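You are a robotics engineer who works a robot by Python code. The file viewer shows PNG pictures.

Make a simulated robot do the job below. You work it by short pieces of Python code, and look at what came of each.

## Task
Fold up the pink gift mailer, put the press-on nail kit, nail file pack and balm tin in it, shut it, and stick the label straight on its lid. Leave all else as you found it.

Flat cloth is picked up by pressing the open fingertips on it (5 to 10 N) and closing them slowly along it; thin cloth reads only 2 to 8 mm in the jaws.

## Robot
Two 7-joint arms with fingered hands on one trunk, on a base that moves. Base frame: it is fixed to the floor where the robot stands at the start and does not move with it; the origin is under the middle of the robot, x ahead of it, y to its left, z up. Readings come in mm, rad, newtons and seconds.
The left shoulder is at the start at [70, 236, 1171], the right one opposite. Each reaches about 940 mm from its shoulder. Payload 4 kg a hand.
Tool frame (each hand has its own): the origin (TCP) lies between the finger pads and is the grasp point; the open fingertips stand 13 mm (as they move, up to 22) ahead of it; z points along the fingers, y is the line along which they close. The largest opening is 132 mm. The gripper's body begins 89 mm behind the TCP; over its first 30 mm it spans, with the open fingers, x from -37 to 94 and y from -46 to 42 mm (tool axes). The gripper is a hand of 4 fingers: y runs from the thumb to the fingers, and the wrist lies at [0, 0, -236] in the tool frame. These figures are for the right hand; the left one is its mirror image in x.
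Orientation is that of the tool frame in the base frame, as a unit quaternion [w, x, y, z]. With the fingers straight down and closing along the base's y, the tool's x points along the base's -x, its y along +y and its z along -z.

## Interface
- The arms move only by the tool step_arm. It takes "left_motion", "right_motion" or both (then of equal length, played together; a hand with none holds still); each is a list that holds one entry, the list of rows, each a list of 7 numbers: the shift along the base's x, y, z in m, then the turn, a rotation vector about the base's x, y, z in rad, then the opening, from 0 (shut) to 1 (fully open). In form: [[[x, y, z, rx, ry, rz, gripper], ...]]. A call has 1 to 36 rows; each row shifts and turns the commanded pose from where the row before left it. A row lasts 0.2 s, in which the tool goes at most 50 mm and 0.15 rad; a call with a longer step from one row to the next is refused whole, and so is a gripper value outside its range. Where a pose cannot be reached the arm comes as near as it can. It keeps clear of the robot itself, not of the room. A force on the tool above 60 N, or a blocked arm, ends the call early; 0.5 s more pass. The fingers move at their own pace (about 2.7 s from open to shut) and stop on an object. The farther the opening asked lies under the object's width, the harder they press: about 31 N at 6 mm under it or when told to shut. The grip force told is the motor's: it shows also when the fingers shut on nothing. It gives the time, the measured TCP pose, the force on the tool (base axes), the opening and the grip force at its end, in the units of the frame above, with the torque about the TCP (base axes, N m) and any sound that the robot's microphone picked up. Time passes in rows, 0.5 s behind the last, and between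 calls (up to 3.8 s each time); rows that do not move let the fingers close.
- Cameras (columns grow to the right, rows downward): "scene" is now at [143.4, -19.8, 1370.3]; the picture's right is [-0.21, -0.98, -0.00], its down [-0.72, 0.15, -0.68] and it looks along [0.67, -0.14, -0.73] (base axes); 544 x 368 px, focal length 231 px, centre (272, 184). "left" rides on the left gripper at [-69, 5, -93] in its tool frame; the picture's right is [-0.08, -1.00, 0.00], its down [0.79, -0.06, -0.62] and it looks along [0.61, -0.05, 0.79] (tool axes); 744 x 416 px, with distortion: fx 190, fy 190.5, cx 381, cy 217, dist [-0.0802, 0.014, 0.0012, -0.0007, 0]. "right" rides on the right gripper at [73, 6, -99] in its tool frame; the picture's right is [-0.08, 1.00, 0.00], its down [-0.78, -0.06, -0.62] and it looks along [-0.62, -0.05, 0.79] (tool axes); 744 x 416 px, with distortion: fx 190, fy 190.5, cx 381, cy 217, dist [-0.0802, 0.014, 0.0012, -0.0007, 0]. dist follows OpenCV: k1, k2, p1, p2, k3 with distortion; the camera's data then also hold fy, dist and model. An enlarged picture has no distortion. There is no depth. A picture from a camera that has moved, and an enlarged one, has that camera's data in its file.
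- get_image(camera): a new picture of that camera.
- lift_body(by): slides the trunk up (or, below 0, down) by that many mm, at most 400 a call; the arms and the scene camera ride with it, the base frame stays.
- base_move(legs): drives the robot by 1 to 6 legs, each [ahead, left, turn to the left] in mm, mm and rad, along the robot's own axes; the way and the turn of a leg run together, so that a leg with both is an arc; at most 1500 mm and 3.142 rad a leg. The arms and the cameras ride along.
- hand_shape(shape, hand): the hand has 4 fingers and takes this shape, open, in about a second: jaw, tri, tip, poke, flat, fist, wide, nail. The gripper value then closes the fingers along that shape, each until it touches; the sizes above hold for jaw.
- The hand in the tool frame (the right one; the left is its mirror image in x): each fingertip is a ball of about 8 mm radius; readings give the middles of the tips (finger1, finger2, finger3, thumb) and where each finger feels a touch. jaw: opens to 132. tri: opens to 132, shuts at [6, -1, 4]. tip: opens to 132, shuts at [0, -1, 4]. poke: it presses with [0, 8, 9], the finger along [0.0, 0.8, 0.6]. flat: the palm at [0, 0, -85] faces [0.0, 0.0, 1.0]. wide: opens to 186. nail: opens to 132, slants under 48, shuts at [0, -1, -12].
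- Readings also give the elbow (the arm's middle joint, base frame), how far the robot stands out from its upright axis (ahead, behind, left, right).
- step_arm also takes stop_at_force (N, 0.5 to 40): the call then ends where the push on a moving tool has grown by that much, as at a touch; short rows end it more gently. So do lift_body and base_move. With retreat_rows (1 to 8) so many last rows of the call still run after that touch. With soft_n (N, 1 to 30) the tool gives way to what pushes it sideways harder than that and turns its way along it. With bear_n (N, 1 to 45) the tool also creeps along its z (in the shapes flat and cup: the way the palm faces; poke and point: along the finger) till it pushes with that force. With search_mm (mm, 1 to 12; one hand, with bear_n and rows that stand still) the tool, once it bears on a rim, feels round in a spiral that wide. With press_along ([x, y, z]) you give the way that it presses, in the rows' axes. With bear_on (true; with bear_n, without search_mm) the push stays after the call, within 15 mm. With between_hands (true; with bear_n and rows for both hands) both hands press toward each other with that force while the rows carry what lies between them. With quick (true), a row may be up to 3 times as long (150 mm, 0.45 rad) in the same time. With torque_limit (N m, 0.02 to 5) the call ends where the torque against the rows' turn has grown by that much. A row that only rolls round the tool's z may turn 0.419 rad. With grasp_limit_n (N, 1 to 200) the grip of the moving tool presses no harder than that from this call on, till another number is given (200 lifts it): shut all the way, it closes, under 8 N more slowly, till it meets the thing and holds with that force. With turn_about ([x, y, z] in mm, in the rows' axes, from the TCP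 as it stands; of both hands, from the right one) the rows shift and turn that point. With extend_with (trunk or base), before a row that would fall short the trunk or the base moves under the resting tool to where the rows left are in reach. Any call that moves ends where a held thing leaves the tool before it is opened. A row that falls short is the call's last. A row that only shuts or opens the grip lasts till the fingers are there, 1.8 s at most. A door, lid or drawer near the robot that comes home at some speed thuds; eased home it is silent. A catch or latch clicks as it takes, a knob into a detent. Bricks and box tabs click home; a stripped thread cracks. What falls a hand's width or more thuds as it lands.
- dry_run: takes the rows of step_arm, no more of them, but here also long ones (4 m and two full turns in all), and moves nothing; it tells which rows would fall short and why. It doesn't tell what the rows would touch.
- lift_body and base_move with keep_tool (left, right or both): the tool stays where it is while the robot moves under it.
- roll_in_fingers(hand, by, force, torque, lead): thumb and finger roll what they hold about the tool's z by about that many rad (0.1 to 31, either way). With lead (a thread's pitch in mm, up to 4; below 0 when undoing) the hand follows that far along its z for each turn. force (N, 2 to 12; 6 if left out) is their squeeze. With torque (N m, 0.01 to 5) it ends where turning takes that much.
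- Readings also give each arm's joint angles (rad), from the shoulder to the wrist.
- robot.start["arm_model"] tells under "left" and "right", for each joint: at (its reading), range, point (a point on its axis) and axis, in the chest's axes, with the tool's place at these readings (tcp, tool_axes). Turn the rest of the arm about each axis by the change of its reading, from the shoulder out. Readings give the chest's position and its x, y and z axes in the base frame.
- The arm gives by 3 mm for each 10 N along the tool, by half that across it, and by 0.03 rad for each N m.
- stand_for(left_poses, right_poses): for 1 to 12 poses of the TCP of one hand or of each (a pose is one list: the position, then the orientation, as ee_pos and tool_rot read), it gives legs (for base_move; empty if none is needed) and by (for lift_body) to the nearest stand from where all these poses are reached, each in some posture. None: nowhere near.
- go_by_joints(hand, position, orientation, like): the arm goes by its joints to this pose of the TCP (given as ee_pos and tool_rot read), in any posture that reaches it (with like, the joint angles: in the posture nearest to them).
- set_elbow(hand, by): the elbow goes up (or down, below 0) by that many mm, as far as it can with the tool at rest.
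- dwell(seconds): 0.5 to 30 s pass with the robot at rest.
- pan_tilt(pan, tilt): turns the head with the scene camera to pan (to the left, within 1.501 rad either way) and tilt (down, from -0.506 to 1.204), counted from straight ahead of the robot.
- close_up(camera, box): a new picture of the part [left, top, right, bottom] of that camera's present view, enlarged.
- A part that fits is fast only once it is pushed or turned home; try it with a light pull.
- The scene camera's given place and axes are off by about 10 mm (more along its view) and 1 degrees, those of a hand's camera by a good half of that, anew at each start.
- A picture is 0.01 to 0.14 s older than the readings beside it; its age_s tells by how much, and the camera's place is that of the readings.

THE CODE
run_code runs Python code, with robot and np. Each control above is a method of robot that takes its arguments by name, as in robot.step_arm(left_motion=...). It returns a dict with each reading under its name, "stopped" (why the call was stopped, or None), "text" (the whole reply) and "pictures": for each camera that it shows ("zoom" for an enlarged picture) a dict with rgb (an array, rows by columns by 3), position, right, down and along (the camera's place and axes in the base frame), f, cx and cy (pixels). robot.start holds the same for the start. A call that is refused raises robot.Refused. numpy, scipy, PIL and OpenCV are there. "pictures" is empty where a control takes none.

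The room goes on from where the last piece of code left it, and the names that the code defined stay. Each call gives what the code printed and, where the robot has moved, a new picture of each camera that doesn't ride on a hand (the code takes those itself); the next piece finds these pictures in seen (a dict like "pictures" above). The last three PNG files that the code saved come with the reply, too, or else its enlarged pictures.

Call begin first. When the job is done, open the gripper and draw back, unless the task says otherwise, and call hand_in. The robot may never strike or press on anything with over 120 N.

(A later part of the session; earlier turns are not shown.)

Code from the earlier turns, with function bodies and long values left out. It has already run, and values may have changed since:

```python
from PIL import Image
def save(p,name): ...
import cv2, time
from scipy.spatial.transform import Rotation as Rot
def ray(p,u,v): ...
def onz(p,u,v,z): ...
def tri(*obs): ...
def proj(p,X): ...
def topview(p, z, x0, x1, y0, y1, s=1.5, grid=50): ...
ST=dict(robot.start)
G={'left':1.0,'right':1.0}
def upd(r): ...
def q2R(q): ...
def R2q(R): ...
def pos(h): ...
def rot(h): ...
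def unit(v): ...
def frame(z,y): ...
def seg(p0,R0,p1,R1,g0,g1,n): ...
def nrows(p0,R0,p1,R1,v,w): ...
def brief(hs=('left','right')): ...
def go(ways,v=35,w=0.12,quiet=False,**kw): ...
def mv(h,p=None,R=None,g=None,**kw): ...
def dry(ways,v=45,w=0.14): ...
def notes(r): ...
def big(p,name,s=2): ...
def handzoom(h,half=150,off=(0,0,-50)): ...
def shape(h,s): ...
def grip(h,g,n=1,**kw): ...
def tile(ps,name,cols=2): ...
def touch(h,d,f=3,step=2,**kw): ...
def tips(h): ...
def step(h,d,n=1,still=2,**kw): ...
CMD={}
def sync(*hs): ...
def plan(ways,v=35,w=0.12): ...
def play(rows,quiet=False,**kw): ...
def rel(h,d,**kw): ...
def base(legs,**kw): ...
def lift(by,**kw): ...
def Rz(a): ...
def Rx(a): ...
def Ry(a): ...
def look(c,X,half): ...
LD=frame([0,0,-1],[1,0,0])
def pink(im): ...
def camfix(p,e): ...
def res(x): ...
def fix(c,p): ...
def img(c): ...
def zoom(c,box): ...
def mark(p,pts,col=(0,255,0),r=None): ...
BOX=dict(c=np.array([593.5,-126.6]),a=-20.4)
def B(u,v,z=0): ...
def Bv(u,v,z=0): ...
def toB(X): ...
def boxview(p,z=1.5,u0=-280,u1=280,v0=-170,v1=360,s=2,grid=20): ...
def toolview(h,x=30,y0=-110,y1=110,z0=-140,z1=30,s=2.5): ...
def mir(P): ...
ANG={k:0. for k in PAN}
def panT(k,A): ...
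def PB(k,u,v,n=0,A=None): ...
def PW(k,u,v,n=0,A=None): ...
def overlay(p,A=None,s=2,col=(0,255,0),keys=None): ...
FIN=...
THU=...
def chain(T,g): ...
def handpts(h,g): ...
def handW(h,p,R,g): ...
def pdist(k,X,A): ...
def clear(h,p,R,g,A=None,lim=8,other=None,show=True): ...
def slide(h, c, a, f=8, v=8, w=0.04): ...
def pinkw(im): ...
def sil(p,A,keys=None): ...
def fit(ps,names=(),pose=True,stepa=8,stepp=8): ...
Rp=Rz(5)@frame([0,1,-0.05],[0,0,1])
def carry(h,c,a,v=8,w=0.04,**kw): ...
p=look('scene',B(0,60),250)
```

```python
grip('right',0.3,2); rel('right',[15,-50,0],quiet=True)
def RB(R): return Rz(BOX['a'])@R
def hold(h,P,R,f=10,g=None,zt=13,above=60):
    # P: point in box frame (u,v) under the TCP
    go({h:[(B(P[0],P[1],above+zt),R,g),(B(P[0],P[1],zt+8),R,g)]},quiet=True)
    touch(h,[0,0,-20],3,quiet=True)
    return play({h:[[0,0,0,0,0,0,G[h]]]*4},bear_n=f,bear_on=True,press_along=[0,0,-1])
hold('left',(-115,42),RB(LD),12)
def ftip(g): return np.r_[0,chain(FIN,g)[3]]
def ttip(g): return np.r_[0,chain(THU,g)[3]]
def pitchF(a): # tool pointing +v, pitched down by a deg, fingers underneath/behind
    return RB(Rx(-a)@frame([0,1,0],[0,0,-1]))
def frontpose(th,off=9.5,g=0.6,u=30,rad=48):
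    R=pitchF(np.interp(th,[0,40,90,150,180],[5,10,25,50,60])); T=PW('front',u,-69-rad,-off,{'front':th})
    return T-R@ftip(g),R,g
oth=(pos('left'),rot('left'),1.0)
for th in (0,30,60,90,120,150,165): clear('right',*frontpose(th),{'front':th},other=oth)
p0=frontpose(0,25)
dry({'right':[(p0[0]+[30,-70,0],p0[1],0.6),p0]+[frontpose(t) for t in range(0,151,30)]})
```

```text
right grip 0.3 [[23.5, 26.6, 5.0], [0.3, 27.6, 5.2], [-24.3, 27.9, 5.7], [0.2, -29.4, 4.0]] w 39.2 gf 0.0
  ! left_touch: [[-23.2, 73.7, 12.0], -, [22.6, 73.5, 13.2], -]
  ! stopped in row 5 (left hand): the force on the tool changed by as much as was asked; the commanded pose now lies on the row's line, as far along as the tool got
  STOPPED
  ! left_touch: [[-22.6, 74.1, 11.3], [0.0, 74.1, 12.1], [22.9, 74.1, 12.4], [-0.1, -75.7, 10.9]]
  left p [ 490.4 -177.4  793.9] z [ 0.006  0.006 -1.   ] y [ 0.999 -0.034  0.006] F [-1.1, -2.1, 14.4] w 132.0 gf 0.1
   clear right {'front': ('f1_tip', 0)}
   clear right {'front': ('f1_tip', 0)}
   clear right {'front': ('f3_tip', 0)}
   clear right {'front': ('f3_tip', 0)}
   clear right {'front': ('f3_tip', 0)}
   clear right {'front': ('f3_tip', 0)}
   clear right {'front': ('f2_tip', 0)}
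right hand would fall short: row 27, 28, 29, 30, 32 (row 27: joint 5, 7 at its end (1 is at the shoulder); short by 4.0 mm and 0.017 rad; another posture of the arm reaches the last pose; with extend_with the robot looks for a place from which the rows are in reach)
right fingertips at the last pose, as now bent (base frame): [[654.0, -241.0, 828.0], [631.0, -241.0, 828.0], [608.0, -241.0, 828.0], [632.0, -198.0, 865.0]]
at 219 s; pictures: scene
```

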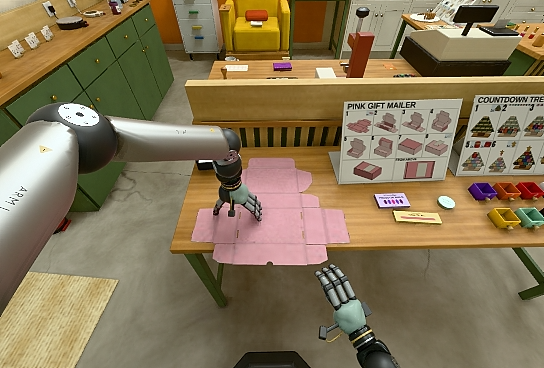

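```python
w0=[([720,-420,800],frame([0,1,-0.2],[-1,0,0]),0.6),(p0[0]+[20,-70,0],p0[1],0.6),p0]
r=dry({'right':w0+[frontpose(t) for t in range(0,151,30)]})
if 'every row' in r['text']:
    go({'right':w0})
    for t in (0,30,60,90):
        go({'right':[frontpose(x) for x in (t-15,t) if x>=0]},v=8,w=0.08)
    a=overlay(look('scene',B(0,-40,20),170),{'front':90},s=1.3)
    go({'right':[(CMD['right'][0]+Bv(0,-60,0),None)]},v=8)
    b=overlay(look('scene',B(0,-40,20),170),{'front':60},s=1.3)
    tile([a,b],'a.png'); save(img('right'),'b.png')
```

```text
right hand would fall short: row 28, 29, 30, 31 (row 28: joint 5, 7 at its end (1 is at the shoulder); short by 6.0 mm and 0.017 rad; another posture of the arm reaches the last pose; with extend_with the robot looks for a place from which the rows are in reach)
right fingertips at the last pose, as now bent (base frame): [[654.0, -241.0, 828.0], [631.0, -241.0, 827.0], [608.0, -240.0, 827.0], [632.0, -198.0, 865.0]]
at 219 s; pictures: scene
```

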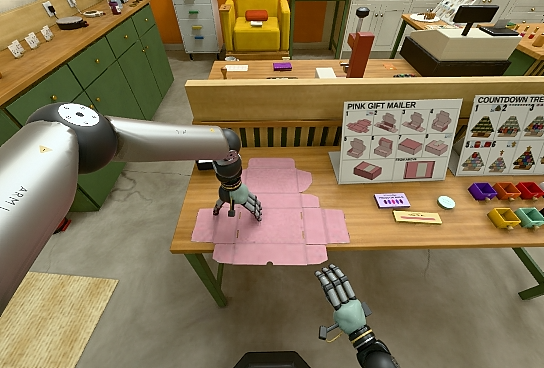

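```python
def frontpose(th,off=9.5,g=0.6,u=30,rad=48):
    R=pitchF(np.interp(th,[0,40,90,150,180],[5,10,20,28,30])); T=PW('front',u,-69-rad,-off,{'front':th})
    return T-R@ftip(g),R,g
for th in (90,120,150): clear('right',*frontpose(th),{'front':th},other=oth)
r=dry({'right':w0+[frontpose(t) for t in range(0,151,30)]})
if 'every row' in r['text']:
    go({'right':w0})
    for t in (0,30,60,90):
        go({'right':[frontpose(x) for x in (t-15,t) if x>=0]},v=8,w=0.08)
    a=overlay(look('scene',B(0,-40,20),170),{'front':90},s=1.3)
    go({'right':[(CMD['right'][0]+Bv(0,-70,-10),None)]},v=8)
    b=overlay(look('scene',B(0,-40,20),170),{'front':60},s=1.3)
    tile([a,b],'a.png'); save(img('right'),'b.png')
```

```text
clear right {'front': ('f3_tip', 0)}
   clear right {'front': ('f1_tip', 0)}
   clear right {'front': ('f3_tip', 0)}
right hand would fall short: row 28, 29, 30 (row 28: joint 5, 7 at its end (1 is at the shoulder); short by 6.0 mm and 0.017 rad; another posture of the arm reaches the last pose; with extend_with the robot looks for a place from which the rows are in reach)
right fingertips at the last pose, as now bent (base frame): [[654.0, -247.0, 833.0], [631.0, -246.0, 832.0], [608.0, -246.0, 832.0], [631.0, -221.0, 883.0]]
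at 219 s; pictures: scene
```

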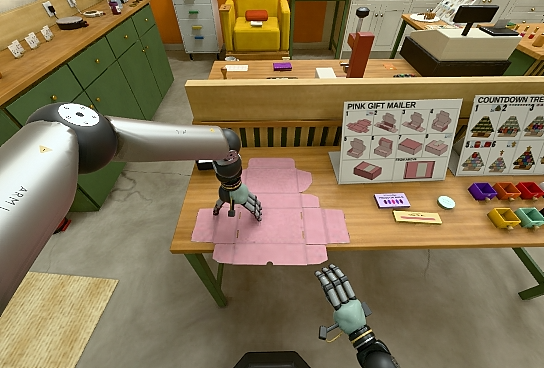

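```python
AM=robot.start['arm_model']
def rod(a,t):
    x,y,z=a;c=np.cos(t);s_=np.sin(t);C=1-c
    return np.array([[c+x*x*C,x*y*C-z*s_,x*z*C+y*s_],[y*x*C+z*s_,c+y*y*C,y*z*C-x*s_],[z*x*C-y*s_,z*y*C+x*s_,c+z*z*C]])
AMn={h:dict(at=np.array(m['at']),rng=np.array(m['range']),pt=np.array(m['point']),ax=np.array([unit(a) for a in m['axis']]),tcp=np.array(m['tcp']),R=np.array(m['tool_axes']).T) for h,m in AM.items()}
def fk(h,q,off=(0,0,0)):
    m=AMn[h]; R=np.array(ST['chest axes']).T; t=np.array(ST['chest position'])+off; P=[];A=[]
    for i in range(7):
        P.append(R@m['pt'][i]+t); A.append(R@m['ax'][i])
        Ri=rod(m['ax'][i],q[i]-m['at'][i]); t=t+R@(m['pt'][i]-Ri@m['pt'][i]); R=R@Ri
    return R@m['tcp']+t,R@m['R'],np.array(P),np.array(A)
def ik(h,p,R,q0,off=(0,0,0),center=0.0,it=60):
    m=AMn[h]; q=np.array(q0,float); lo,hi=m['rng'].T; mid=(lo+hi)/2; half=(hi-lo)/2
    for k in range(it):
        x,Rx_,P,A=fk(h,q,off); e=np.r_[(p-x)/300,Rot.from_matrix(R@Rx_.T).as_rotvec()]
        J=np.vstack([np.cross(A,x-P).T/300,A.T]); Ji=J.T@np.linalg.inv(J@J.T+1e-3*np.eye(6))
        dq=Ji@e
        if center and k<it-8: dq+=(np.eye(7)-Ji@J)@(-center*((q-mid)/half)**5)
        dq*=min(1,0.3/max(1e-9,np.abs(dq).max())); q=np.clip(q+dq,lo,hi)
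        if not center and np.abs(e).max()<1e-3: break
    return q,np.abs(e).max(),np.minimum(q-lo,hi-q).min()
def qnow(h): return np.array(ST[h+'_joint angles'])
def postures(h,p,R,n=25,off=(0,0,0),show=True):
    rs=np.random.RandomState(0); out=[]; lo,hi=AMn[h]['rng'].T
    for i in range(n):
        q,e,mg=ik(h,np.array(p,float),R,qnow(h) if i==0 else lo+(hi-lo)*rs.rand(7),off,0.3)
        if e<5e-3 and all(np.abs(q-o[0]).max()>0.4 for o in out): out.append((q,mg))
    out.sort(key=lambda o:-o[1])
    if show:
        for q,mg in out: print('   q',q.round(2),'margin %.2f'%mg,'elbow',fk(h,q,off)[2][3].round())
    return out
print(fk('right',qnow('right'))[0],pos('right'),qnow('right'),ST['right_elbow'])
for t in (0,90,150): print(t); postures('right',*frontpose(t)[:2])
```

```text
[ 753.33  -395.68   783.747] [ 755.9 -394.7  781.8] [-0.129  0.805 -1.293  1.712  1.012  0.269  0.595] [1061.6, -738.4, 1016.0]
0
   q [-0.62 -0.24 -0.42  1.74  0.29  0.36  2.83] margin 0.16 elbow [ 734. -883.  985.]
   q [-0.13  0.2  -1.2   1.62  1.24  0.02 -2.98] margin 0.02 elbow [ 872. -746.  930.]
90
   q [-0.41 -0.13 -0.66  1.99  0.71 -0.26  2.76] margin 0.25 elbow [ 767. -826.  951.]
   q [ 1.1   0.31 -1.99  1.98 -0.85 -1.86 -0.32] margin 0.14 elbow [ 909. -416. 1111.]
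   q [ 1.4   0.13 -2.48  2.01  0.16 -1.81 -0.82] margin 0.09 elbow [ 855. -375. 1194.]
150
   q [ 1.21  0.32 -1.97  1.88 -0.84 -1.56 -0.34] margin 0.45 elbow [ 912. -401. 1144.]
   q [ 1.28  0.34 -2.13  1.92 -0.27 -1.55 -0.77] margin 0.44 elbow [ 922. -397. 1162.]
   q [-0.24 -0.19 -0.59  1.89  0.74 -0.49  2.73] margin 0.21 elbow [ 747. -767.  940.]
at 219 s; pictures: none, as the robot has not moved
```

```python
def pitchT(a,yaw=0): # tool pointing +v, pitched down by a deg, thumb underneath
    return RB(Rz(yaw)@Rx(-a)@frame([0,1,0],[0,0,1]))
def frontpose(th,off=9.5,g=0.6,u=45,rad=48):
    R=pitchT(np.interp(th,[0,40,90,150,180],[5,10,20,32,35]),15); T=PW('front',u,-69-rad,-off,{'front':th})
    return T-R@ttip(g),R,g
for th in (0,45,90,120,150): clear('right',*frontpose(th),{'front':th},other=oth)
p0=frontpose(0,25); w0=[(p0[0]+[10,-70,0],p0[1],0.6),p0]
r=dry({'right':w0+[frontpose(t) for t in range(0,151,30)]})
if 'every row' in r['text']:
    go({'right':w0})
    for t in (0,30,60,90):
        go({'right':[frontpose(x) for x in (t-15,t) if x>=0]},v=8,w=0.08)
    a=overlay(look('scene',B(0,-40,20),170),{'front':90},s=1.3)
    go({'right':[(CMD['right'][0]+Bv(0,-75,-10),None)]},v=8)
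    b=overlay(look('scene',B(0,-40,20),170),{'front':60},s=1.3)
    tile([a,b],'a.png'); save(img('right'),'b.png')
```

```text
clear right {'front': ('th_tip', 0)}
   clear right {'front': ('th_tip', 0)}
   clear right {'front': ('th_tip', 0)}
   clear right {'front': ('th_tip', 0)}
   clear right {'front': ('th_tip', 0)}
every row is in reach
right fingertips at the last pose, as now bent (base frame): [[613.0, -221.0, 878.0], [636.0, -215.0, 879.0], [658.0, -210.0, 880.0], [643.0, -245.0, 832.0]]
  ! left_touch: [[-22.7, 73.7, 12.0], [0.2, 74.2, 11.1], [22.7, 73.9, 12.9], [-0.1, -76.6, 11.2]]
  right p [ 642.7 -341.   807. ] z [-0.224  0.971 -0.088] y [-0.021  0.086  0.996] F [-0.4, 0.3, 0.0] w 77.2 gf 0.0
  ! left_touch: [[-23.5, 74.2, 10.9], [-0.2, 74.8, 10.9], [22.6, 73.8, 10.9], [0.0, -76.1, 11.3]]
  right p [ 642.3 -339.8  822.2] z [-0.224  0.97  -0.091] y [-0.021  0.089  0.996] F [-0.3, -0.6, -0.4] w 77.5 gf 0.2
  ! left_touch: [[-25.1, 78.0, 11.2], [0.0, 72.9, 12.9], -, [-0.1, -74.6, 12.4]]
  ! right_touch: [-, -, -, [-0.4, -44.0, 4.5]]
  right p [ 641.3 -337.   846.6] z [-0.227  0.962 -0.152] y [-0.036  0.148  0.988] F [-0.4, -1.0, -4.4] w 79.1 gf 0.0
  ! left_touch: [[-26.8, 81.4, 9.7], -, -, [-1.4, -74.7, 12.2]]
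  ! right_touch: [-, -, -, [-1.5, -42.3, 4.7]]
  right p [ 641.6 -318.9  866.7] z [-0.219  0.943 -0.249] y [-0.059  0.242  0.969] F [1.9, -5.1, -4.3] w 78.2 gf 0.1
  ! left_touch: [[-27.1, 83.3, 10.7], -, -, [-1.4, -75.6, 12.2]]
  ! right_touch: [-, -, -, [-0.5, -44.0, 5.8]]
  right p [ 641.8 -291.6  876.4] z [-0.214  0.911 -0.351] y [-0.079  0.342  0.936] F [1.9, -7.0, -5.1] w 78.7 gf 0.0
  ! left_touch: [[-23.4, 72.7, 13.4], -, -, [-0.8, -76.2, 12.9]]
  right p [ 638.3 -365.7  869.4] z [-0.215  0.916 -0.339] y [-0.077  0.33   0.941] F [-0.4, 0.6, 0.3] w 78.1 gf 0.1
at 228 s; pictures: scene, a.png, b.png
```

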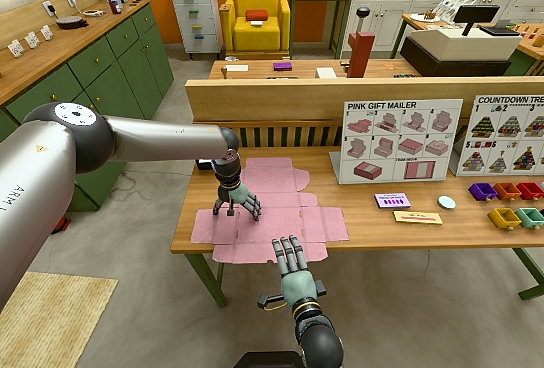

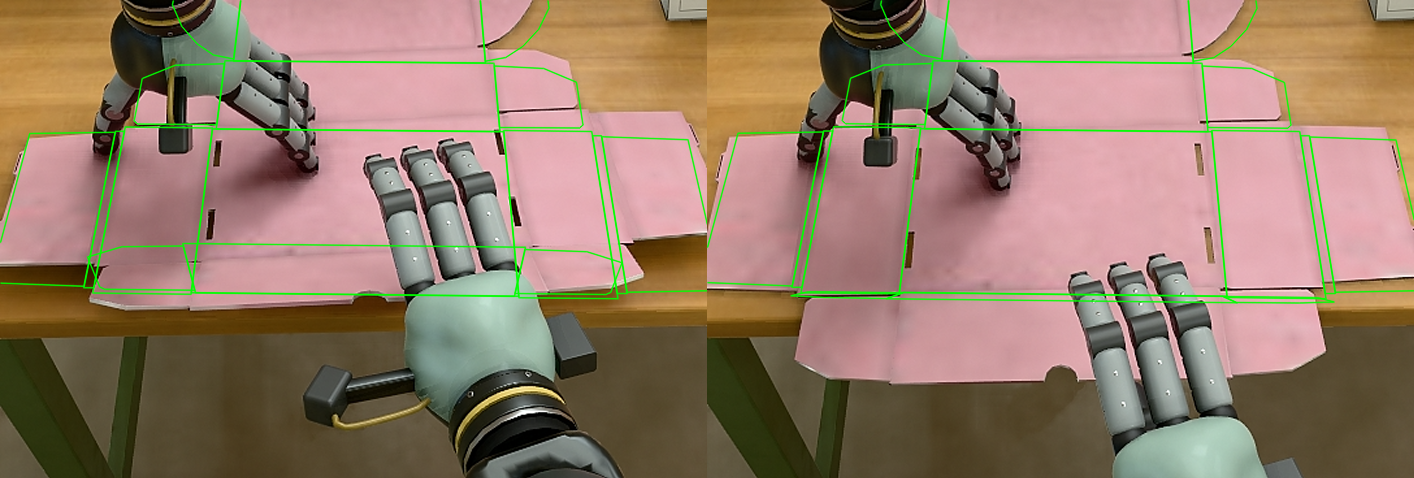

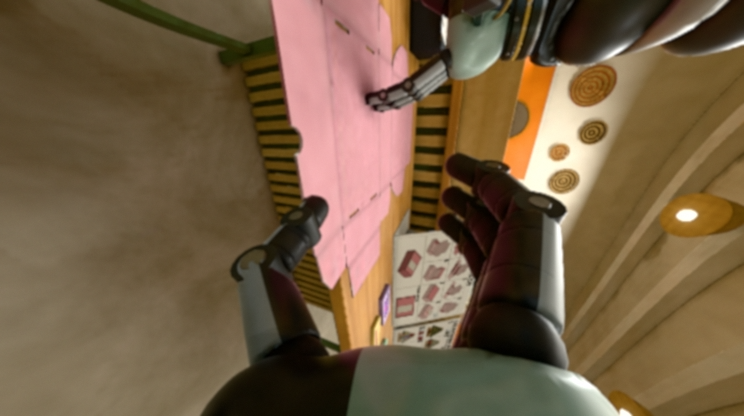

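```python
ANG['front']=15
ps=[look('scene',B(0,20),230),img('right'),img('left')]
fit(ps[:2],['front'])
tile([overlay(ps[1],s=1.4),overlay(ps[2],s=1.4)],'a.png',1); brief()
```

```text
fit [ 598.78  -219.397] 0.11 {'front': 9.5}
  left p [ 487.9 -176.8  795.4] z [ 0.01   0.001 -1.   ] y [ 0.999 -0.034  0.01 ] F [-3.0, 0.0, 9.2] w 131.3 gf 0.0
  right p [ 638.3 -365.7  869.4] z [-0.215  0.916 -0.339] y [-0.077  0.33   0.941] F [-0.4, 0.6, 0.3] w 78.1 gf 0.1
at 228 s; pictures: a.png
```

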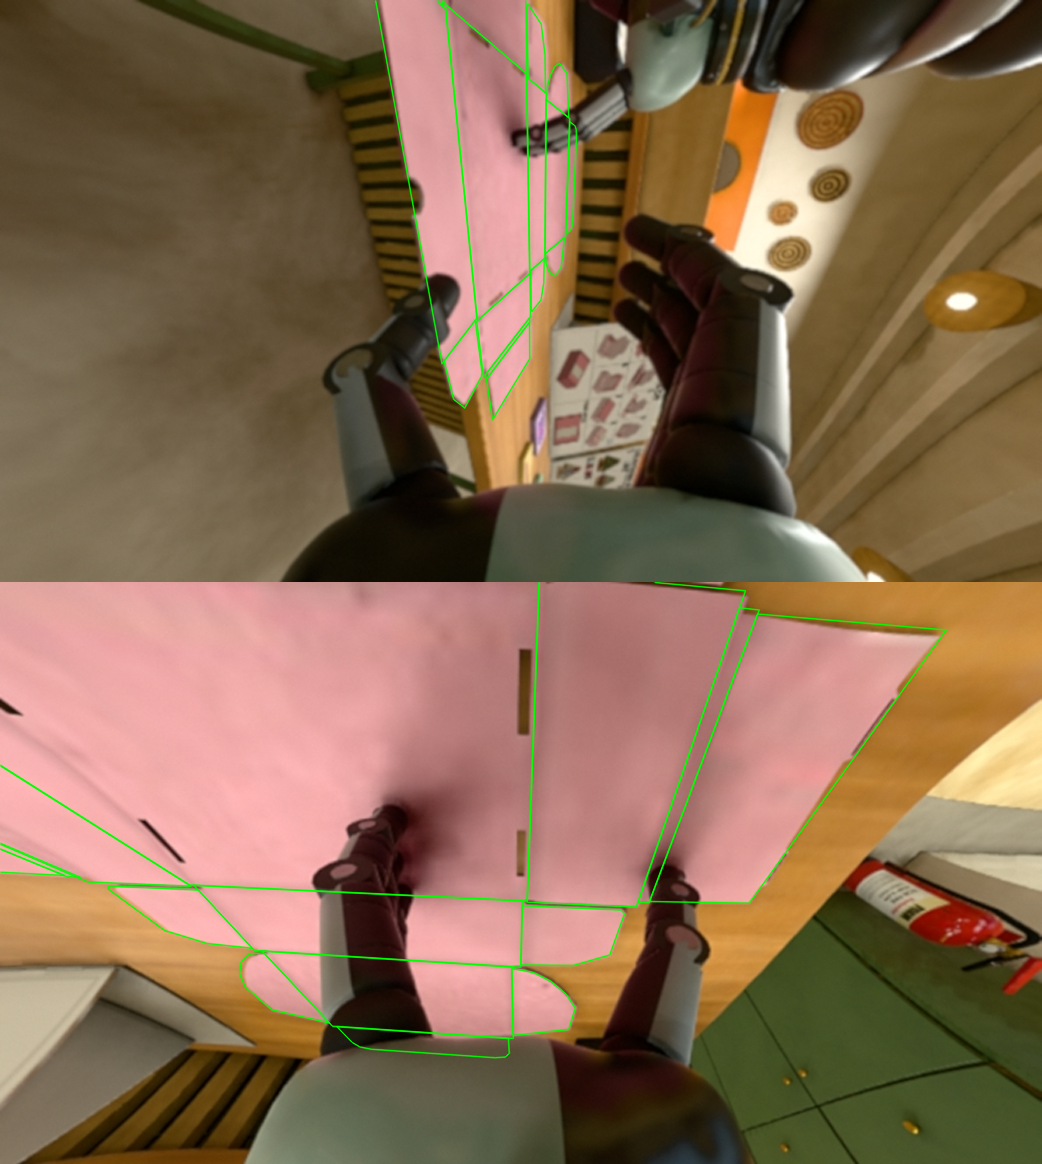

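```python
sync('left'); rel('left',[0,0,80],quiet=True)
LB=frame([0,0,-1],[-1,0,0])
w=[(B(-60,22,110),RB(Rz(-90)@LD)),(B(0,22,80),RB(LB))]
r=dry({'left':w+[(B(0,22,13),None)]})
def frontpose(th,off=9.5,u=22,rad=54):
    g=float(np.interp(th,[50,95],[0.5,0.15]))
    R=pitchT(np.interp(th,[0,40,90,150,180],[5,8,15,40,45]),15); T=PW('front',u,-69-rad,-off,{'front':th})
    return T-R@ttip(g),R,g
oth=(B(0,22,14),RB(LB),1.0)
for th in (10,45,70,90,120,140): clear('right',*frontpose(th),{'front':th},other=oth)
clear('left',*oth,{'front':140})
```

```text
every row is in reach
left fingertips at the last pose, as now bent (base frame): [[526.0, -175.0, 783.0], [526.0, -198.0, 783.0], [526.0, -221.0, 783.0], [676.0, -197.0, 786.0]]
   clear right {'front': ('th_tip', 0)}
   clear right {'front': ('th_tip', 0)}
   clear right {'front': ('th_tip', 0)}
   clear right {'front': ('th_tip', 0)}
   clear right {'front': ('th_tip', 0), 'other': ('f3_d', 'palm', 13)}
   clear right {'front': ('th_tip', 0), 'other': ('f2_m', 'palm', -1)}
   clear left {'base': ('f1_tip', -1), 'front': ('f3_m', 6), 'table': ('f1_tip', 0)}
at 230 s; pictures: scene
```

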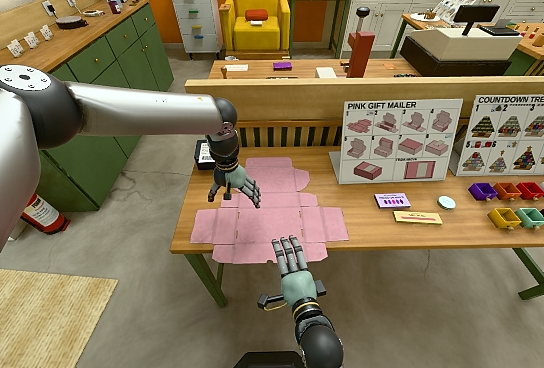

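```python
def frontpose(th,off=9.5,u=22,rad=52):
    g=float(np.interp(th,[50,105],[0.5,0.04]))
    R=pitchT(np.interp(th,[0,40,90,150,180],[5,8,15,40,45]),15); T=PW('front',u,-69-rad,-off,{'front':th})
    return T-R@ttip(g),R,g
for th in (90,120,140): clear('right',*frontpose(th),{'front':th},other=oth)
go({'left':w},quiet=True)
hold('left',(0,22),RB(LB),28,above=30)
p0=frontpose(5,25)
go({'right':[(pos('right')+[0,-45,0],None),(p0[0]+[10,-60,0],p0[1],0.5),p0]},quiet=True)
for t in (20,45,70,95):
    go({'right':[frontpose(x) for x in (t-12,t)]},v=6,w=0.08); print(t,ST['left_force'])
tile([overlay(look('scene',B(0,-40,20),170),{'front':95},s=1.3),overlay(img('right'),{'front':95},s=1)],'a.png')
```

```text
clear right {'front': ('th_tip', 0)}
   clear right {'front': ('f3_tip', 0)}
   clear right {'front': ('th_tip', 0), 'other': ('f2_m', 'palm', 12)}
  off target left [ 2.463 -0.003 -3.6  ] 0.008
  off target left [ 1.563 -0.203 -4.9  ] 0.01
  ! left_touch: [[-22.5, 74.0, 11.8], [-0.6, 74.0, 11.7], -, -]
  ! stopped in row 3 (left hand): the force on the tool changed by as much as was asked; the commanded pose now lies on the row's line, as far along as the tool got
  STOPPED
  ! left_touch: [[-22.9, 74.4, 10.7], [0.1, 75.2, 10.8], [22.1, 76.1, 10.6], [0.1, -76.9, 10.3]]
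  left p [ 602.  -198.3  793.2] z [-0.007 -0.001 -1.   ] y [-1.    -0.008  0.007] F [-1.0, -4.0, 29.4] w 132.1 gf 0.1
  ! left_touch: [[-23.9, 77.6, 11.1], [0.3, 75.3, 11.0], [23.3, 75.1, 11.0], [0.2, -76.1, 9.7]]
  ! left_touch: [[-23.1, 75.1, 11.0], [-0.4, 77.3, 10.8], [22.4, 74.4, 11.2], [-0.2, -76.1, 9.0]]
  ! right_touch: [-, -, -, [-0.3, -38.0, 4.9]]
  right p [ 619.1 -339.6  833.9] z [-0.257  0.961 -0.104] y [-0.025  0.101  0.995] F [-0.7, 0.6, -2.9] w 68.6 gf 0.0
20 [-0.1, -4.9, 29.6]
  ! left_touch: [[-23.5, 78.0, 10.4], [-0.1, 75.2, 10.2], [22.6, 76.3, 10.5], [0.3, -75.9, 9.7]]
  ! right_touch: [-, -, -, [-0.2, -38.0, 7.9]]
  right p [ 618.9 -329.5  854.9] z [-0.257  0.955 -0.145] y [-0.04   0.14   0.989] F [0.6, 0.0, -5.6] w 67.1 gf 0.1
45 [-0.3, -3.4, 29.6]
  ! left_touch: [[-23.1, 73.7, 10.3], [0.1, 76.9, 10.6], [22.3, 74.4, 11.3], [0.1, -74.8, 11.5]]
  ! right_touch: [-, -, -, [-2.1, -34.5, 8.9]]
  right p [ 618.6 -314.   860.3] z [-0.258  0.943 -0.21 ] y [-0.054  0.203  0.978] F [-0.3, -5.4, 0.4] w 60.4 gf 5.4
70 [-0.3, -3.4, 28.5]
  ! left_touch: [[-23.3, 74.8, 11.5], [-0.1, 75.6, 10.8], [23.1, 77.1, 11.4], [-0.4, -76.3, 9.9]]
  ! right_touch: [-, -, -, [-4.7, -39.9, 13.0]]
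  right p [ 617.7 -294.6  853.6] z [-0.247  0.923 -0.296] y [-0.074  0.286  0.955] F [-0.6, -7.9, 0.1] w 56.0 gf 7.6
  off target right [-2.65  -3.435  2.607] 0.004
95 [0.9, -1.7, 28.9]
at 247 s; pictures: scene, a.png
```

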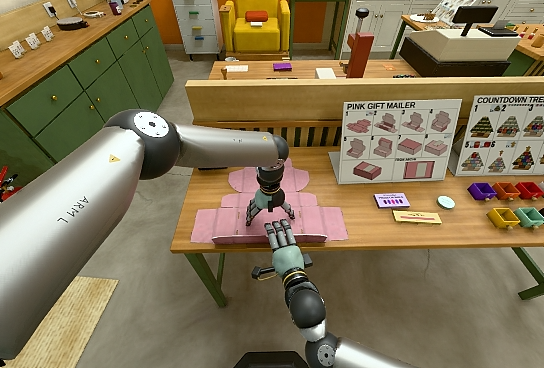

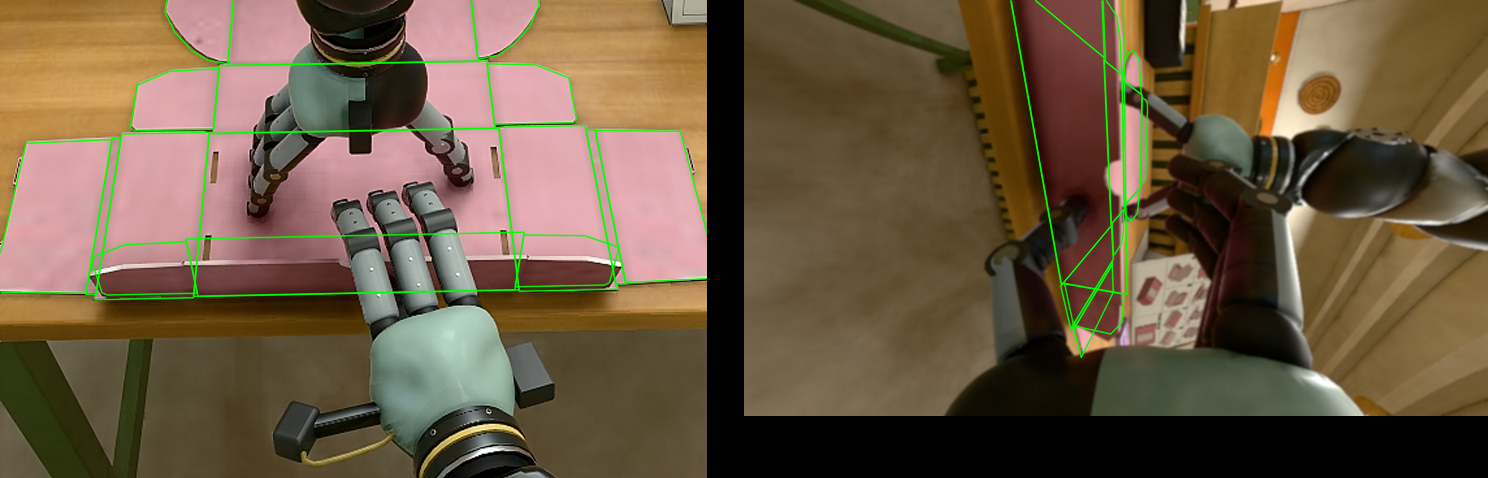

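```python
print(ST['right_fingertips'],toB(tips('right')))
ANG['front']=78; fit([img('right')],['front'],pose=False)
go({'right':[(CMD['right'][0]+Bv(0,-75,0),None)]},v=8,quiet=True)
grip('right',0.04,3)
ANG['front']=40; pr=img('right'); ps=look('scene',B(0,-40,20),170); fit([pr,ps],['front'],pose=False)
tile([overlay(ps,s=1.3),overlay(pr,s=1)],'a.png')
```

```text
[[23.1, 36.2, 4.9], [-0.1, 36.6, 5.6], [-22.9, 36.1, 4.4], [-0.2, -37.7, 2.2]] [[ -7.427 -66.253 106.779]
 [ 14.799 -59.553 106.903]
 [ 37.171 -54.968 106.73 ]
 [ 21.208 -83.963  36.937]]
fit [ 598.78  -219.397] 0.11 {'front': 97.9}
  ! left_touch: [[-22.9, 76.2, 11.0], [0.5, 74.8, 10.2], [22.4, 75.4, 10.6], [0.5, -75.4, 11.0]]
  ! left_touch: [[-23.3, 74.7, 11.5], [-0.4, 75.8, 11.0], [22.8, 76.2, 10.4], [0.3, -75.6, 11.0]]
right grip 0.04 [[23.2, 10.8, 4.6], [0.7, 11.3, 5.2], [-23.1, 11.3, 5.2], [0.0, -12.8, 4.2]] w 5.8 gf 0.1
fit [ 598.78  -219.397] 0.11 {'front': 57.1}
at 253 s; pictures: scene, a.png
```

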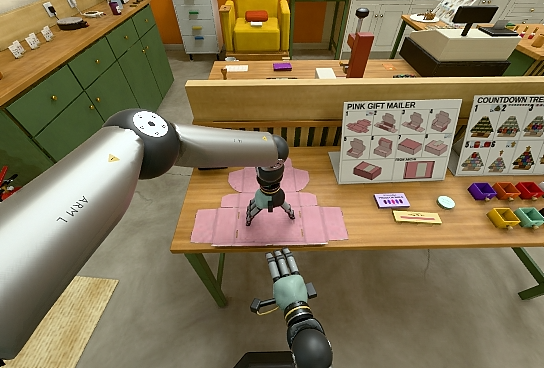

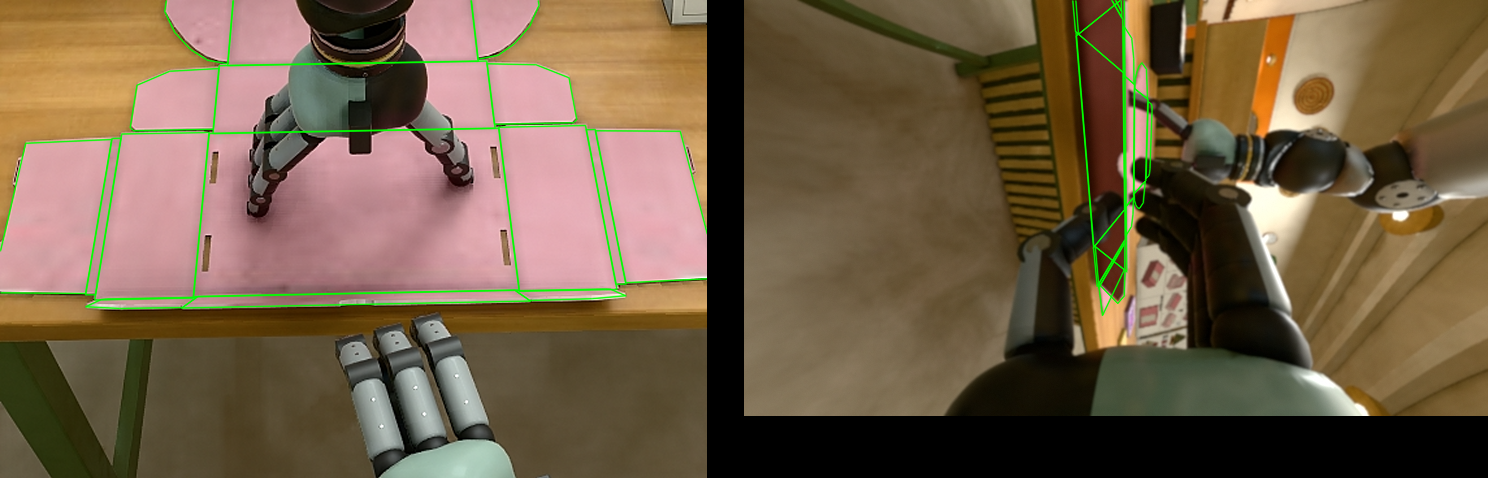

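```python
def kiss(h,k,uv,R,g,A,side=-1,pt=(0,0,5),gap=0):
    # TCP pose at which the hand just touches panel k (side -1: outer face), tool point pt over panel point uv
    A={**ANG,**A}; Rk,t=panT(k,A); n=Rz(BOX['a'])@Rk[:,2]*side
    p=PW(k,uv[0],uv[1],0,A)-R@np.array(pt,float)+n*70
    for i in range(30):
        _,X,r=handW(h,p,R,g); d=(pdist(k,X,A)-r).min()-gap
        if abs(d)<0.05: break
        p=p-n*d
    return p,R,g
def fp(th,gap=0,pitch=None): return kiss('right','front',(25,-69-48),pitchT(pitch or np.interp(th,[55,120],[10,30]),8),0.04,{'front':th},gap=gap)
for t in (57,90,116): clear('right',*fp(t),{'front':t},other=oth)
go({'right':[fp(57,20)]},quiet=True)
for t in (70,90,105,116):
    go({'right':[fp(t)]},v=5,w=0.05)
def angle_from_touch(h,k):
    T=[pos(h)+rot(h)@np.array(t) for t in ST.get(h+'_touch',[]) if t is not None]; print([toB(t).round(1) for t in T])
angle_from_touch('right','front')
a=overlay(look('scene',B(0,-40,20),170),{'front':116},s=1.3)
go({'right':[fp(95),fp(80,20)]},v=6,quiet=True)
ps=look('scene',B(0,-40,20),170)
tile([a,overlay(ps,{'front':90},s=1.3)],'a.png')
```

```text
clear right {'front': ('f3_d', 0)}
   clear right {'front': ('f3_tip', 0)}
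   clear right {'front': ('f3_tip', 0)}
  ! left_touch: [[-23.2, 75.5, 10.7], [0.1, 75.9, 10.6], [22.8, 76.2, 11.0], [0.8, -75.6, 9.6]]
  ! left_touch: [[-23.1, 75.7, 10.8], [0.4, 75.3, 11.5], [23.4, 77.1, 10.8], [-0.3, -77.2, 10.3]]
  ! right_touch: [-, -, [-28.3, 14.3, 10.5], -]
  right p [ 623.3 -327.   824.3] z [-0.137  0.96  -0.244] y [-0.03   0.243  0.97 ] F [-0.4, -0.7, -0.5] w 5.9 gf 0.0
  ! left_touch: [[-22.5, 76.1, 10.6], [-0.2, 76.6, 11.4], [21.8, 77.1, 11.5], [0.5, -75.7, 10.4]]
  ! right_touch: [-, -, [-28.5, 7.8, 13.2], -]
  right p [ 622.7 -309.7  831.5] z [-0.129  0.927 -0.351] y [-0.046  0.348  0.936] F [0.1, -4.4, -1.6] w 5.3 gf 0.0
  ! left_touch: [[-22.5, 74.0, 11.8], [-0.4, 75.4, 10.6], [23.3, 76.2, 11.5], [0.8, -77.5, 10.0]]
  ! right_touch: [-, -, [-27.7, 9.6, 14.7], -]
  right p [ 622.8 -296.1  834.3] z [-0.125  0.896 -0.427] y [-0.055  0.423  0.904] F [0.9, -2.7, -1.0] w 5.9 gf 0.1
  ! left_touch: [[-23.2, 74.6, 10.8], [-0.1, 74.3, 11.2], [22.9, 76.0, 10.5], [-0.6, -76.4, 9.4]]
  ! right_touch: [-, -, [-28.0, 10.5, 14.8], -]
  right p [ 622.3 -286.   834.6] z [-0.119  0.873 -0.473] y [-0.063  0.469  0.881] F [-0.6, -4.3, -0.5] w 5.2 gf 0.1
  off target right [-2.213 -3.006  2.516] 0.011
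[array([ 48.7, -45.1,  56.8])]
  ! left_touch: [[-23.3, 77.0, 11.4], [0.4, 74.7, 11.4], [22.5, 77.0, 12.0], [-0.3, -75.5, 10.7]]
at 262 s; pictures: scene, a.png
```

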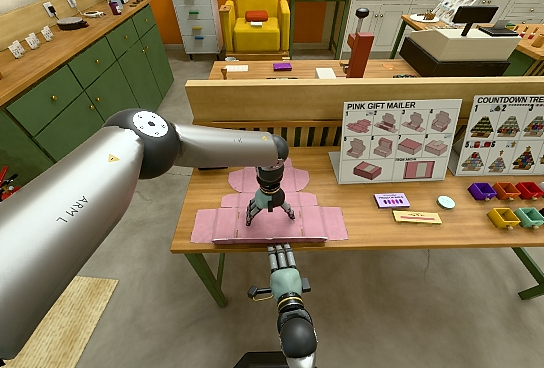

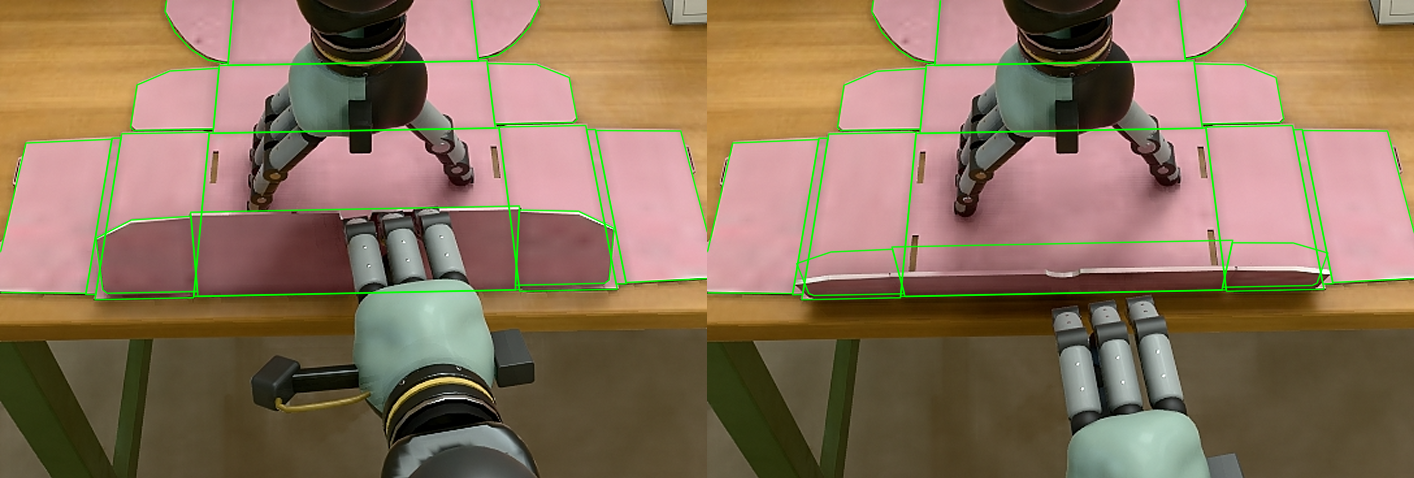

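```python
def edgeang(p,k,pts,lo,hi,sign=1,A=None):
    # angle of hinge k at which the line through pts (panel coords) shows the strongest brightness edge
    g=cv2.GaussianBlur(p['rgb'].astype(np.float32).mean(2),(0,0),0.8); As=np.arange(lo,hi,0.5); val=[]
    for a in As:
        uv=proj(p,[PW(kk,u,v,0,{**(A or {}),k:a}) for kk,u,v in pts]).astype(np.float32)
        val.append(np.median(cv2.remap(g,uv[:,0:1],uv[:,1:2],cv2.INTER_LINEAR)))
    val=np.array(val); return As[val.argmax()]
FP=[('front',u,-137) for u in np.r_[np.linspace(-105,-15,20),np.linspace(70,105,8)]]
def fang(): 
    p=look('scene',B(0,-69,40),90); return edgeang(p,'front',FP,55,150)
print(ST['time'],fang()); upd(robot.dwell(seconds=10)); print(ST['time'],fang())
go({'right':[fp(80),fp(100),fp(116)]},v=6,quiet=True); print(ST['time'],fang(),ST['right_force'])
for i in range(4): upd(robot.dwell(seconds=3)); print(ST['time'],fang(),ST['right_force'])
go({'right':[fp(95),fp(75,20)]},v=6,quiet=True)
print(ST['time'],fang()); upd(robot.dwell(seconds=5)); print(ST['time'],fang())
```

```text
261.6 74.5
271.6 74.5
  ! left_touch: [[-22.8, 74.3, 11.0], [0.5, 75.5, 10.9], [22.4, 76.0, 10.9], [0.2, -76.5, 10.0]]
  ! right_touch: [-, -, [-27.7, 7.7, 14.3], -]
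274.3 114.5 [0.4, -3.4, 0.6]
277.3 116.0 [-0.4, -3.1, -0.6]
280.3 116.0 [-1.1, -3.3, 0.4]
283.3 116.0 [-0.6, -2.2, 2.1]
286.3 116.0 [-0.3, -1.7, 1.8]
  ! left_touch: [[-22.8, 73.8, 10.9], [-0.1, 76.0, 10.5], [23.3, 74.8, 10.7], [0.4, -76.2, 10.0]]
289.0 91.0
294.0 91.0
at 294 s; pictures: scene, 326_zoom.png, 329_zoom.png, 332_zoom.png
```

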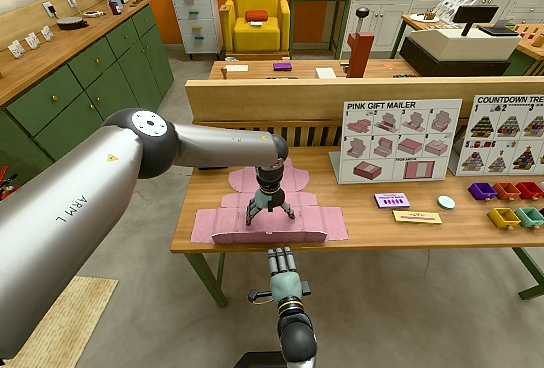

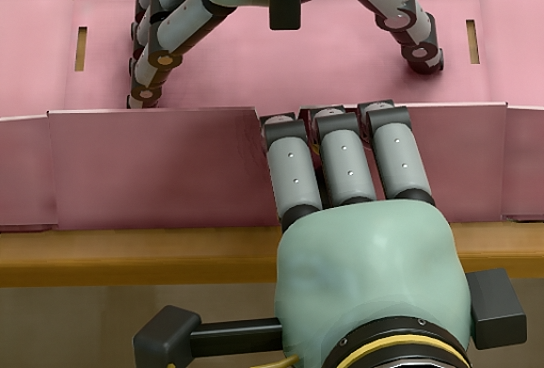

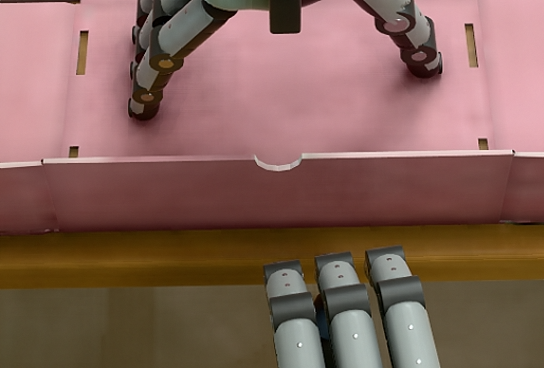

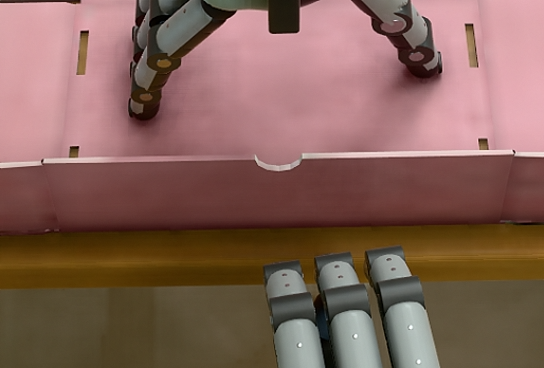

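```python
ANG['front']=91
def stickR(ya,tilt=0):
    # tool down, y (thumb->fingers) at heading ya deg in the box frame; tilt>0 raises the fingers
    return RB(Rz(ya-90)@Rx(tilt)@frame([0,0,-1],[0,1,0]))
def earpose(h,k,phi,gap=0,r=48,z=28,tilt=5):
    su=1 if k[-1]=='R' else -1; sv=-1 if k[1]=='F' else 1
    a=np.interp(phi,[0,125],[35,100])   # heading of y from the wall's outward normal toward the side
    y=np.array([su*np.sin(np.radians(a)),sv*np.cos(np.radians(a))]); R=stickR(np.degrees(np.arctan2(y[1],y[0])),tilt)
    return kiss(h,k,(su*(110+r),sv*(69+z)),R,1.0,{k:phi},pt=ttip(1.0),gap=gap)
oth=(pos('left'),rot('left'),1.0)
for t in (0,45,90,120): clear('right',*earpose('right','eFR',t),{'eFR':t},other=oth,lim=12)
e0=earpose('right','eFR',0,15)
w=[([720,-400,880],pitchT(45,0),0.6),([800,-380,900],stickR(150,0),1.0),([800,-380,900],stickR(230,0),1.0),(e0[0]+[0,0,60],e0[1],1.0),e0]
r=dry({'right':w+[earpose('right','eFR',t) for t in (45,90,120)]})
postures('right',*e0[:2]); postures('right',*earpose('right','eFR',120)[:2]); print(qnow('right'))
```

```text
clear right {'eFR': ('th_tip', 0)}
   clear right {'eFR': ('th_tip', 0)}
   clear right {'eFR': ('th_tip', 0)}
   clear right {'eFR': ('th_tip', 0)}
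Traceback (most recent call last):
  File "code40", line 15, in <module>
    r=dry({'right':w+[earpose('right','eFR',t) for t in (45,90,120)]})
  File "code5", line 59, in dry
    r=robot.dry_run(**{h+'_motion':[rows[h]] for h in rows}); print(r['text']); return r
Refused: the rows must be a list of 1 to 36 entries
at 294 s; pictures: none, as the robot has not moved
```

```python
def dry(ways,v=45,w=0.14):
    while True:
        rows,cur=plan(ways,v,w)
        if len(list(rows.values())[0])<=36: break
        v*=1.2; w*=1.2
    r=robot.dry_run(**{h+'_motion':[rows[h]] for h in rows}); print('dry:',len(list(rows.values())[0]),[l for l in r['text'].split('\n') if 'fingertips at' not in l]); return 'every row is in reach' in r['text']
dry({'right':w+[earpose('right','eFR',t) for t in (45,90,120)]})
postures('right',*e0[:2]); print(); postures('right',*earpose('right','eFR',120)[:2]); print(qnow('right'))
```

```text
dry: 33 ["right hand would fall short: row 3, 4, 5, 6, 7, 8, 9, 10, 11, 12, 13, 14, 15, 16 (row 3: the arm would meet the robot's body; short by 17.0 mm and 0.07 rad; another posture of the arm reaches the last pose; with extend_with the robot looks for a place from which the rows are in reach)"]
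   q [ 1.52  0.69 -2.    1.97 -1.23 -0.15 -0.92] margin 0.24 elbow [1029. -429. 1249.]

   q [ 1.56  0.41 -2.03  1.47 -1.18 -0.01 -2.2 ] margin 0.29 elbow [ 943. -386. 1257.]
   q [ 0.35  0.06 -0.32  1.6   0.23 -1.95  1.51] margin 0.06 elbow [ 843. -567.  959.]
[-0.098  0.37  -1.225  1.868  1.08  -0.267  0.087]
at 294 s; pictures: scene
```

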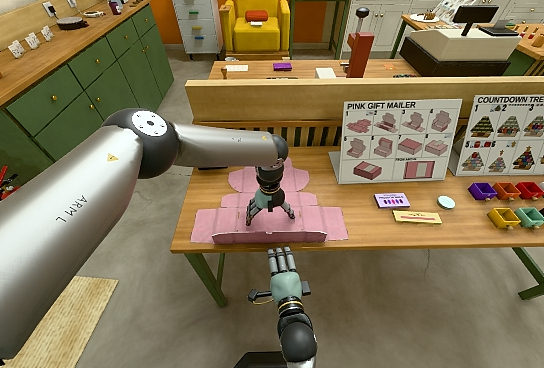

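```python
def byjoints(h,p,R,like=None):
    p=np.array(p,float)
    if like is None: like=postures(h,p,R,show=False)[0][0]
    q1=ik(h,p,R,like)[0]; q0=qnow(h); lo=np.ones(3)*1e9; hi=-lo
    for t in np.linspace(0,1,15):
        x,Rt,_,_=fk(h,q0*(1-t)+q1*t); X=handW(h,x,Rt,G[h])[1]; lo=np.minimum(lo,X.min(0)); hi=np.maximum(hi,X.max(0))
    print('  sweep',lo.round(),hi.round())
    r=upd(robot.go_by_joints(hand=h,position=[float(a) for a in p],orientation=R2q(R),like=[float(a) for a in q1])); notes(r); sync(h); brief([h]); return r
def quiet_notes(r):
    known=('time','left_','right_','trunk travel','robot x','stands out','chest','head pan','left joints allow','right joints allow')
    for l in r['text'].split('\n'):
        if l.strip() and not l.startswith(known): print('  !',l[:260])
notes=quiet_notes
def touches(h): 
    t=ST.get(h+'_touch')
    print('  touch',h,[None if a is None else toB(pos(h)+rot(h)@np.array(a)).round().tolist() for a in t] if t else None)
def wait(s):
    for h in ('left','right'): ST.pop(h+'_touch',None)
    while s>0: r=upd(robot.dwell(seconds=min(30,max(0.5,s)))); notes(r); s-=30
go({'right':[(CMD['right'][0]+[0,-30,20],None),([850,-400,950],pitchT(30,15))]},quiet=True)
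byjoints('right',[870,-380,950],e0[1])
grip('right',1,2)
w=[(e0[0]+[0,0,70],e0[1],1.0),e0]
if dry({'right':w+[earpose('right','eFR',t) for t in (45,90,120)]}):
    go({'right':w},quiet=True)
    for t in (30,60,90,122):
        go({'right':[earpose('right','eFR',x) for x in (t-20,t-10,t)]},v=6,w=0.08); touches('right')
    wait(10)
    a=overlay(look('scene',B(90,-40,30),110),{'eFR':122},s=1.3)
    go({'right':[earpose('right','eFR',100),earpose('right','eFR',80,10)]},v=6,quiet=True)
    tile([a,overlay(look('scene',B(90,-40,30),110),{'eFR':95},s=1.3)],'a.png')
```

```text
! right hand out of reach, approached as far as the arm can: row 8 (row 8: joint 4 at its end (1 is at the shoulder); short by 7.0 mm and 0.0 rad)
  off target right [-64.5   9.  -30.1] 0.077
  sweep [ 730. -595.  895.] [ 988. -331. 1179.]
  right p [ 868.8 -379.3  950.5] z [ 0.044 -0.074 -0.996] y [ 0.576 -0.813  0.086] F [0.1, -0.6, 0.3] w 5.9 gf 0.1
right grip 1 [[23.5, 73.4, 4.1], [0.1, 73.6, 4.8], [-22.6, 74.2, 5.3], [0.2, -76.0, 2.9]] w 131.0 gf 0.0
dry: 13 ['right hand would fall short: row 3, 4, 5, 6, 7, 8, 9, 10, 11, 12, 13 (row 3: joint 1, 2 at its end (1 is at the shoulder); short by 7.0 mm and 0.0 rad; another posture of the arm reaches the last pose; with extend_with the robot looks for a place from which the rows are in reach)']
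at 305 s; pictures: scene
```

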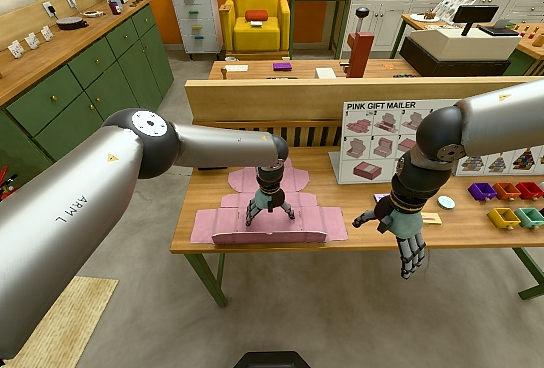

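```python
print(qnow('right'),ST['right_elbow'])
P1=e0[0]+[20,-10,70]
o=postures('right',P1,e0[1])
def sweep(h,q1):
    q0=qnow(h)
    for t in np.linspace(0,1,7):
        x,Rt,P,_=fk(h,q0*(1-t)+np.array(q1)*t); X=handW(h,x,Rt,G[h])[1]; print('   ',x.round(),'low',X[:,2].min().round(),'elbow',P[3].round())
q1=ik('right',P1,e0[1],[1.52,0.69,-2.,1.97,-1.23,-0.15,-0.92],center=0.3)[0]; print(q1); sweep('right',q1)
```

```text
[-0.857  2.445  0.564  2.227 -0.939  0.202 -0.888] [1040.7, -481.5, 1436.4]
   q [ 1.74  0.76 -2.05  2.13 -1.26 -0.02 -0.86] margin 0.20 elbow [1052. -446. 1308.]
   q [-1.11  2.57  0.67  2.16 -0.91  0.07 -0.78] margin 0.00 elbow [1005. -434. 1389.]
[ 1.74   0.763 -2.053  2.129 -1.264 -0.025 -0.86 ]
    [ 868. -383.  952.] low 942.0 elbow [1042. -489. 1438.]
    [1009. -387.  984.] low 976.0 elbow [1118. -606. 1444.]
    [1037. -425.  951.] low 940.0 elbow [1165. -686. 1374.]
    [ 962. -433.  899.] low 886.0 elbow [1180. -690. 1277.]
    [ 851. -423.  875.] low 863.0 elbow [1162. -620. 1213.]
    [ 787. -416.  874.] low 864.0 elbow [1116. -520. 1222.]
    [ 820. -384.  890.] low 879.0 elbow [1052. -446. 1308.]
at 305 s; pictures: none, as the robot has not moved
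```

```python
QR=[1.74,0.76,-2.05,2.13,-1.26,-0.02,-0.86]
byjoints('right',P1+[30,0,20],e0[1],like=QR); print(qnow('right'))
def foldear(h,k,top=122,hold_s=10,start=0):
    e0=earpose(h,k,start,15); w=[(e0[0]+[0,0,70],e0[1],1.0),e0]
    if not dry({h:w+[earpose(h,k,t) for t in np.linspace(start+20,top,4)]}): return
    go({h:w},quiet=True)
    for t in np.linspace(start,top,5)[1:]:
        go({h:[earpose(h,k,x) for x in (t-20,t-10,t)]},v=6,w=0.08); touches(h)
    wait(hold_s)
    su=1 if k[-1]=='R' else -1; sv=-1 if k[1]=='F' else 1
    a=overlay(look('scene',B(90*su,40*sv,30),110),{k:top},s=1.3)
    go({h:[earpose(h,k,top-20),earpose(h,k,top-40,10)]},v=6,quiet=True); rel(h,[0,0,75],quiet=True)
    tile([a,overlay(look('scene',B(90*su,40*sv,30),110),{k:92},s=1.3)],'a.png')
foldear('right','eFR')
```

```text
sweep [ 784. -511.  874.] [1129. -305. 1217.]
  right p [ 849.5 -382.8  909.3] z [ 0.051 -0.07  -0.996] y [ 0.571 -0.817  0.087] F [0.2, 0.2, 0.0] w 131.3 gf 0.1
[ 1.815  0.859 -2.063  2.178 -1.299  0.01  -0.909]
dry: 15 ['every row is in reach']
  right p [ 814.  -318.3  820.8] z [ 0.064 -0.06  -0.996] y [ 0.773 -0.628  0.088] F [0.6, -0.8, -0.6] w 132.0 gf 0.0
  touch right [None, None, None, [154.0, -42.0, 32.0]]
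  right p [ 809.8 -279.9  820.7] z [ 0.075 -0.037 -0.997] y [ 0.917 -0.39   0.083] F [1.4, -0.3, -0.1] w 132.0 gf 0.0
  touch right [None, None, None, [133.0, -27.0, 30.0]]
  right p [ 793.8 -248.1  821.7] z [ 0.085 -0.015 -0.996] y [ 0.988 -0.129  0.087] F [0.3, -1.2, 0.6] w 132.0 gf 0.0
  touch right [None, None, None, [111.0, -24.0, 32.0]]
  right p [ 767.3 -230.7  820.4] z [ 0.087  0.007 -0.996] y [0.985 0.149 0.087] F [1.1, 1.7, 0.2] w 132.0 gf 0.1
  touch right [None, None, None, [86.0, -30.0, 31.0]]
at 336 s; pictures: scene, a.png
```

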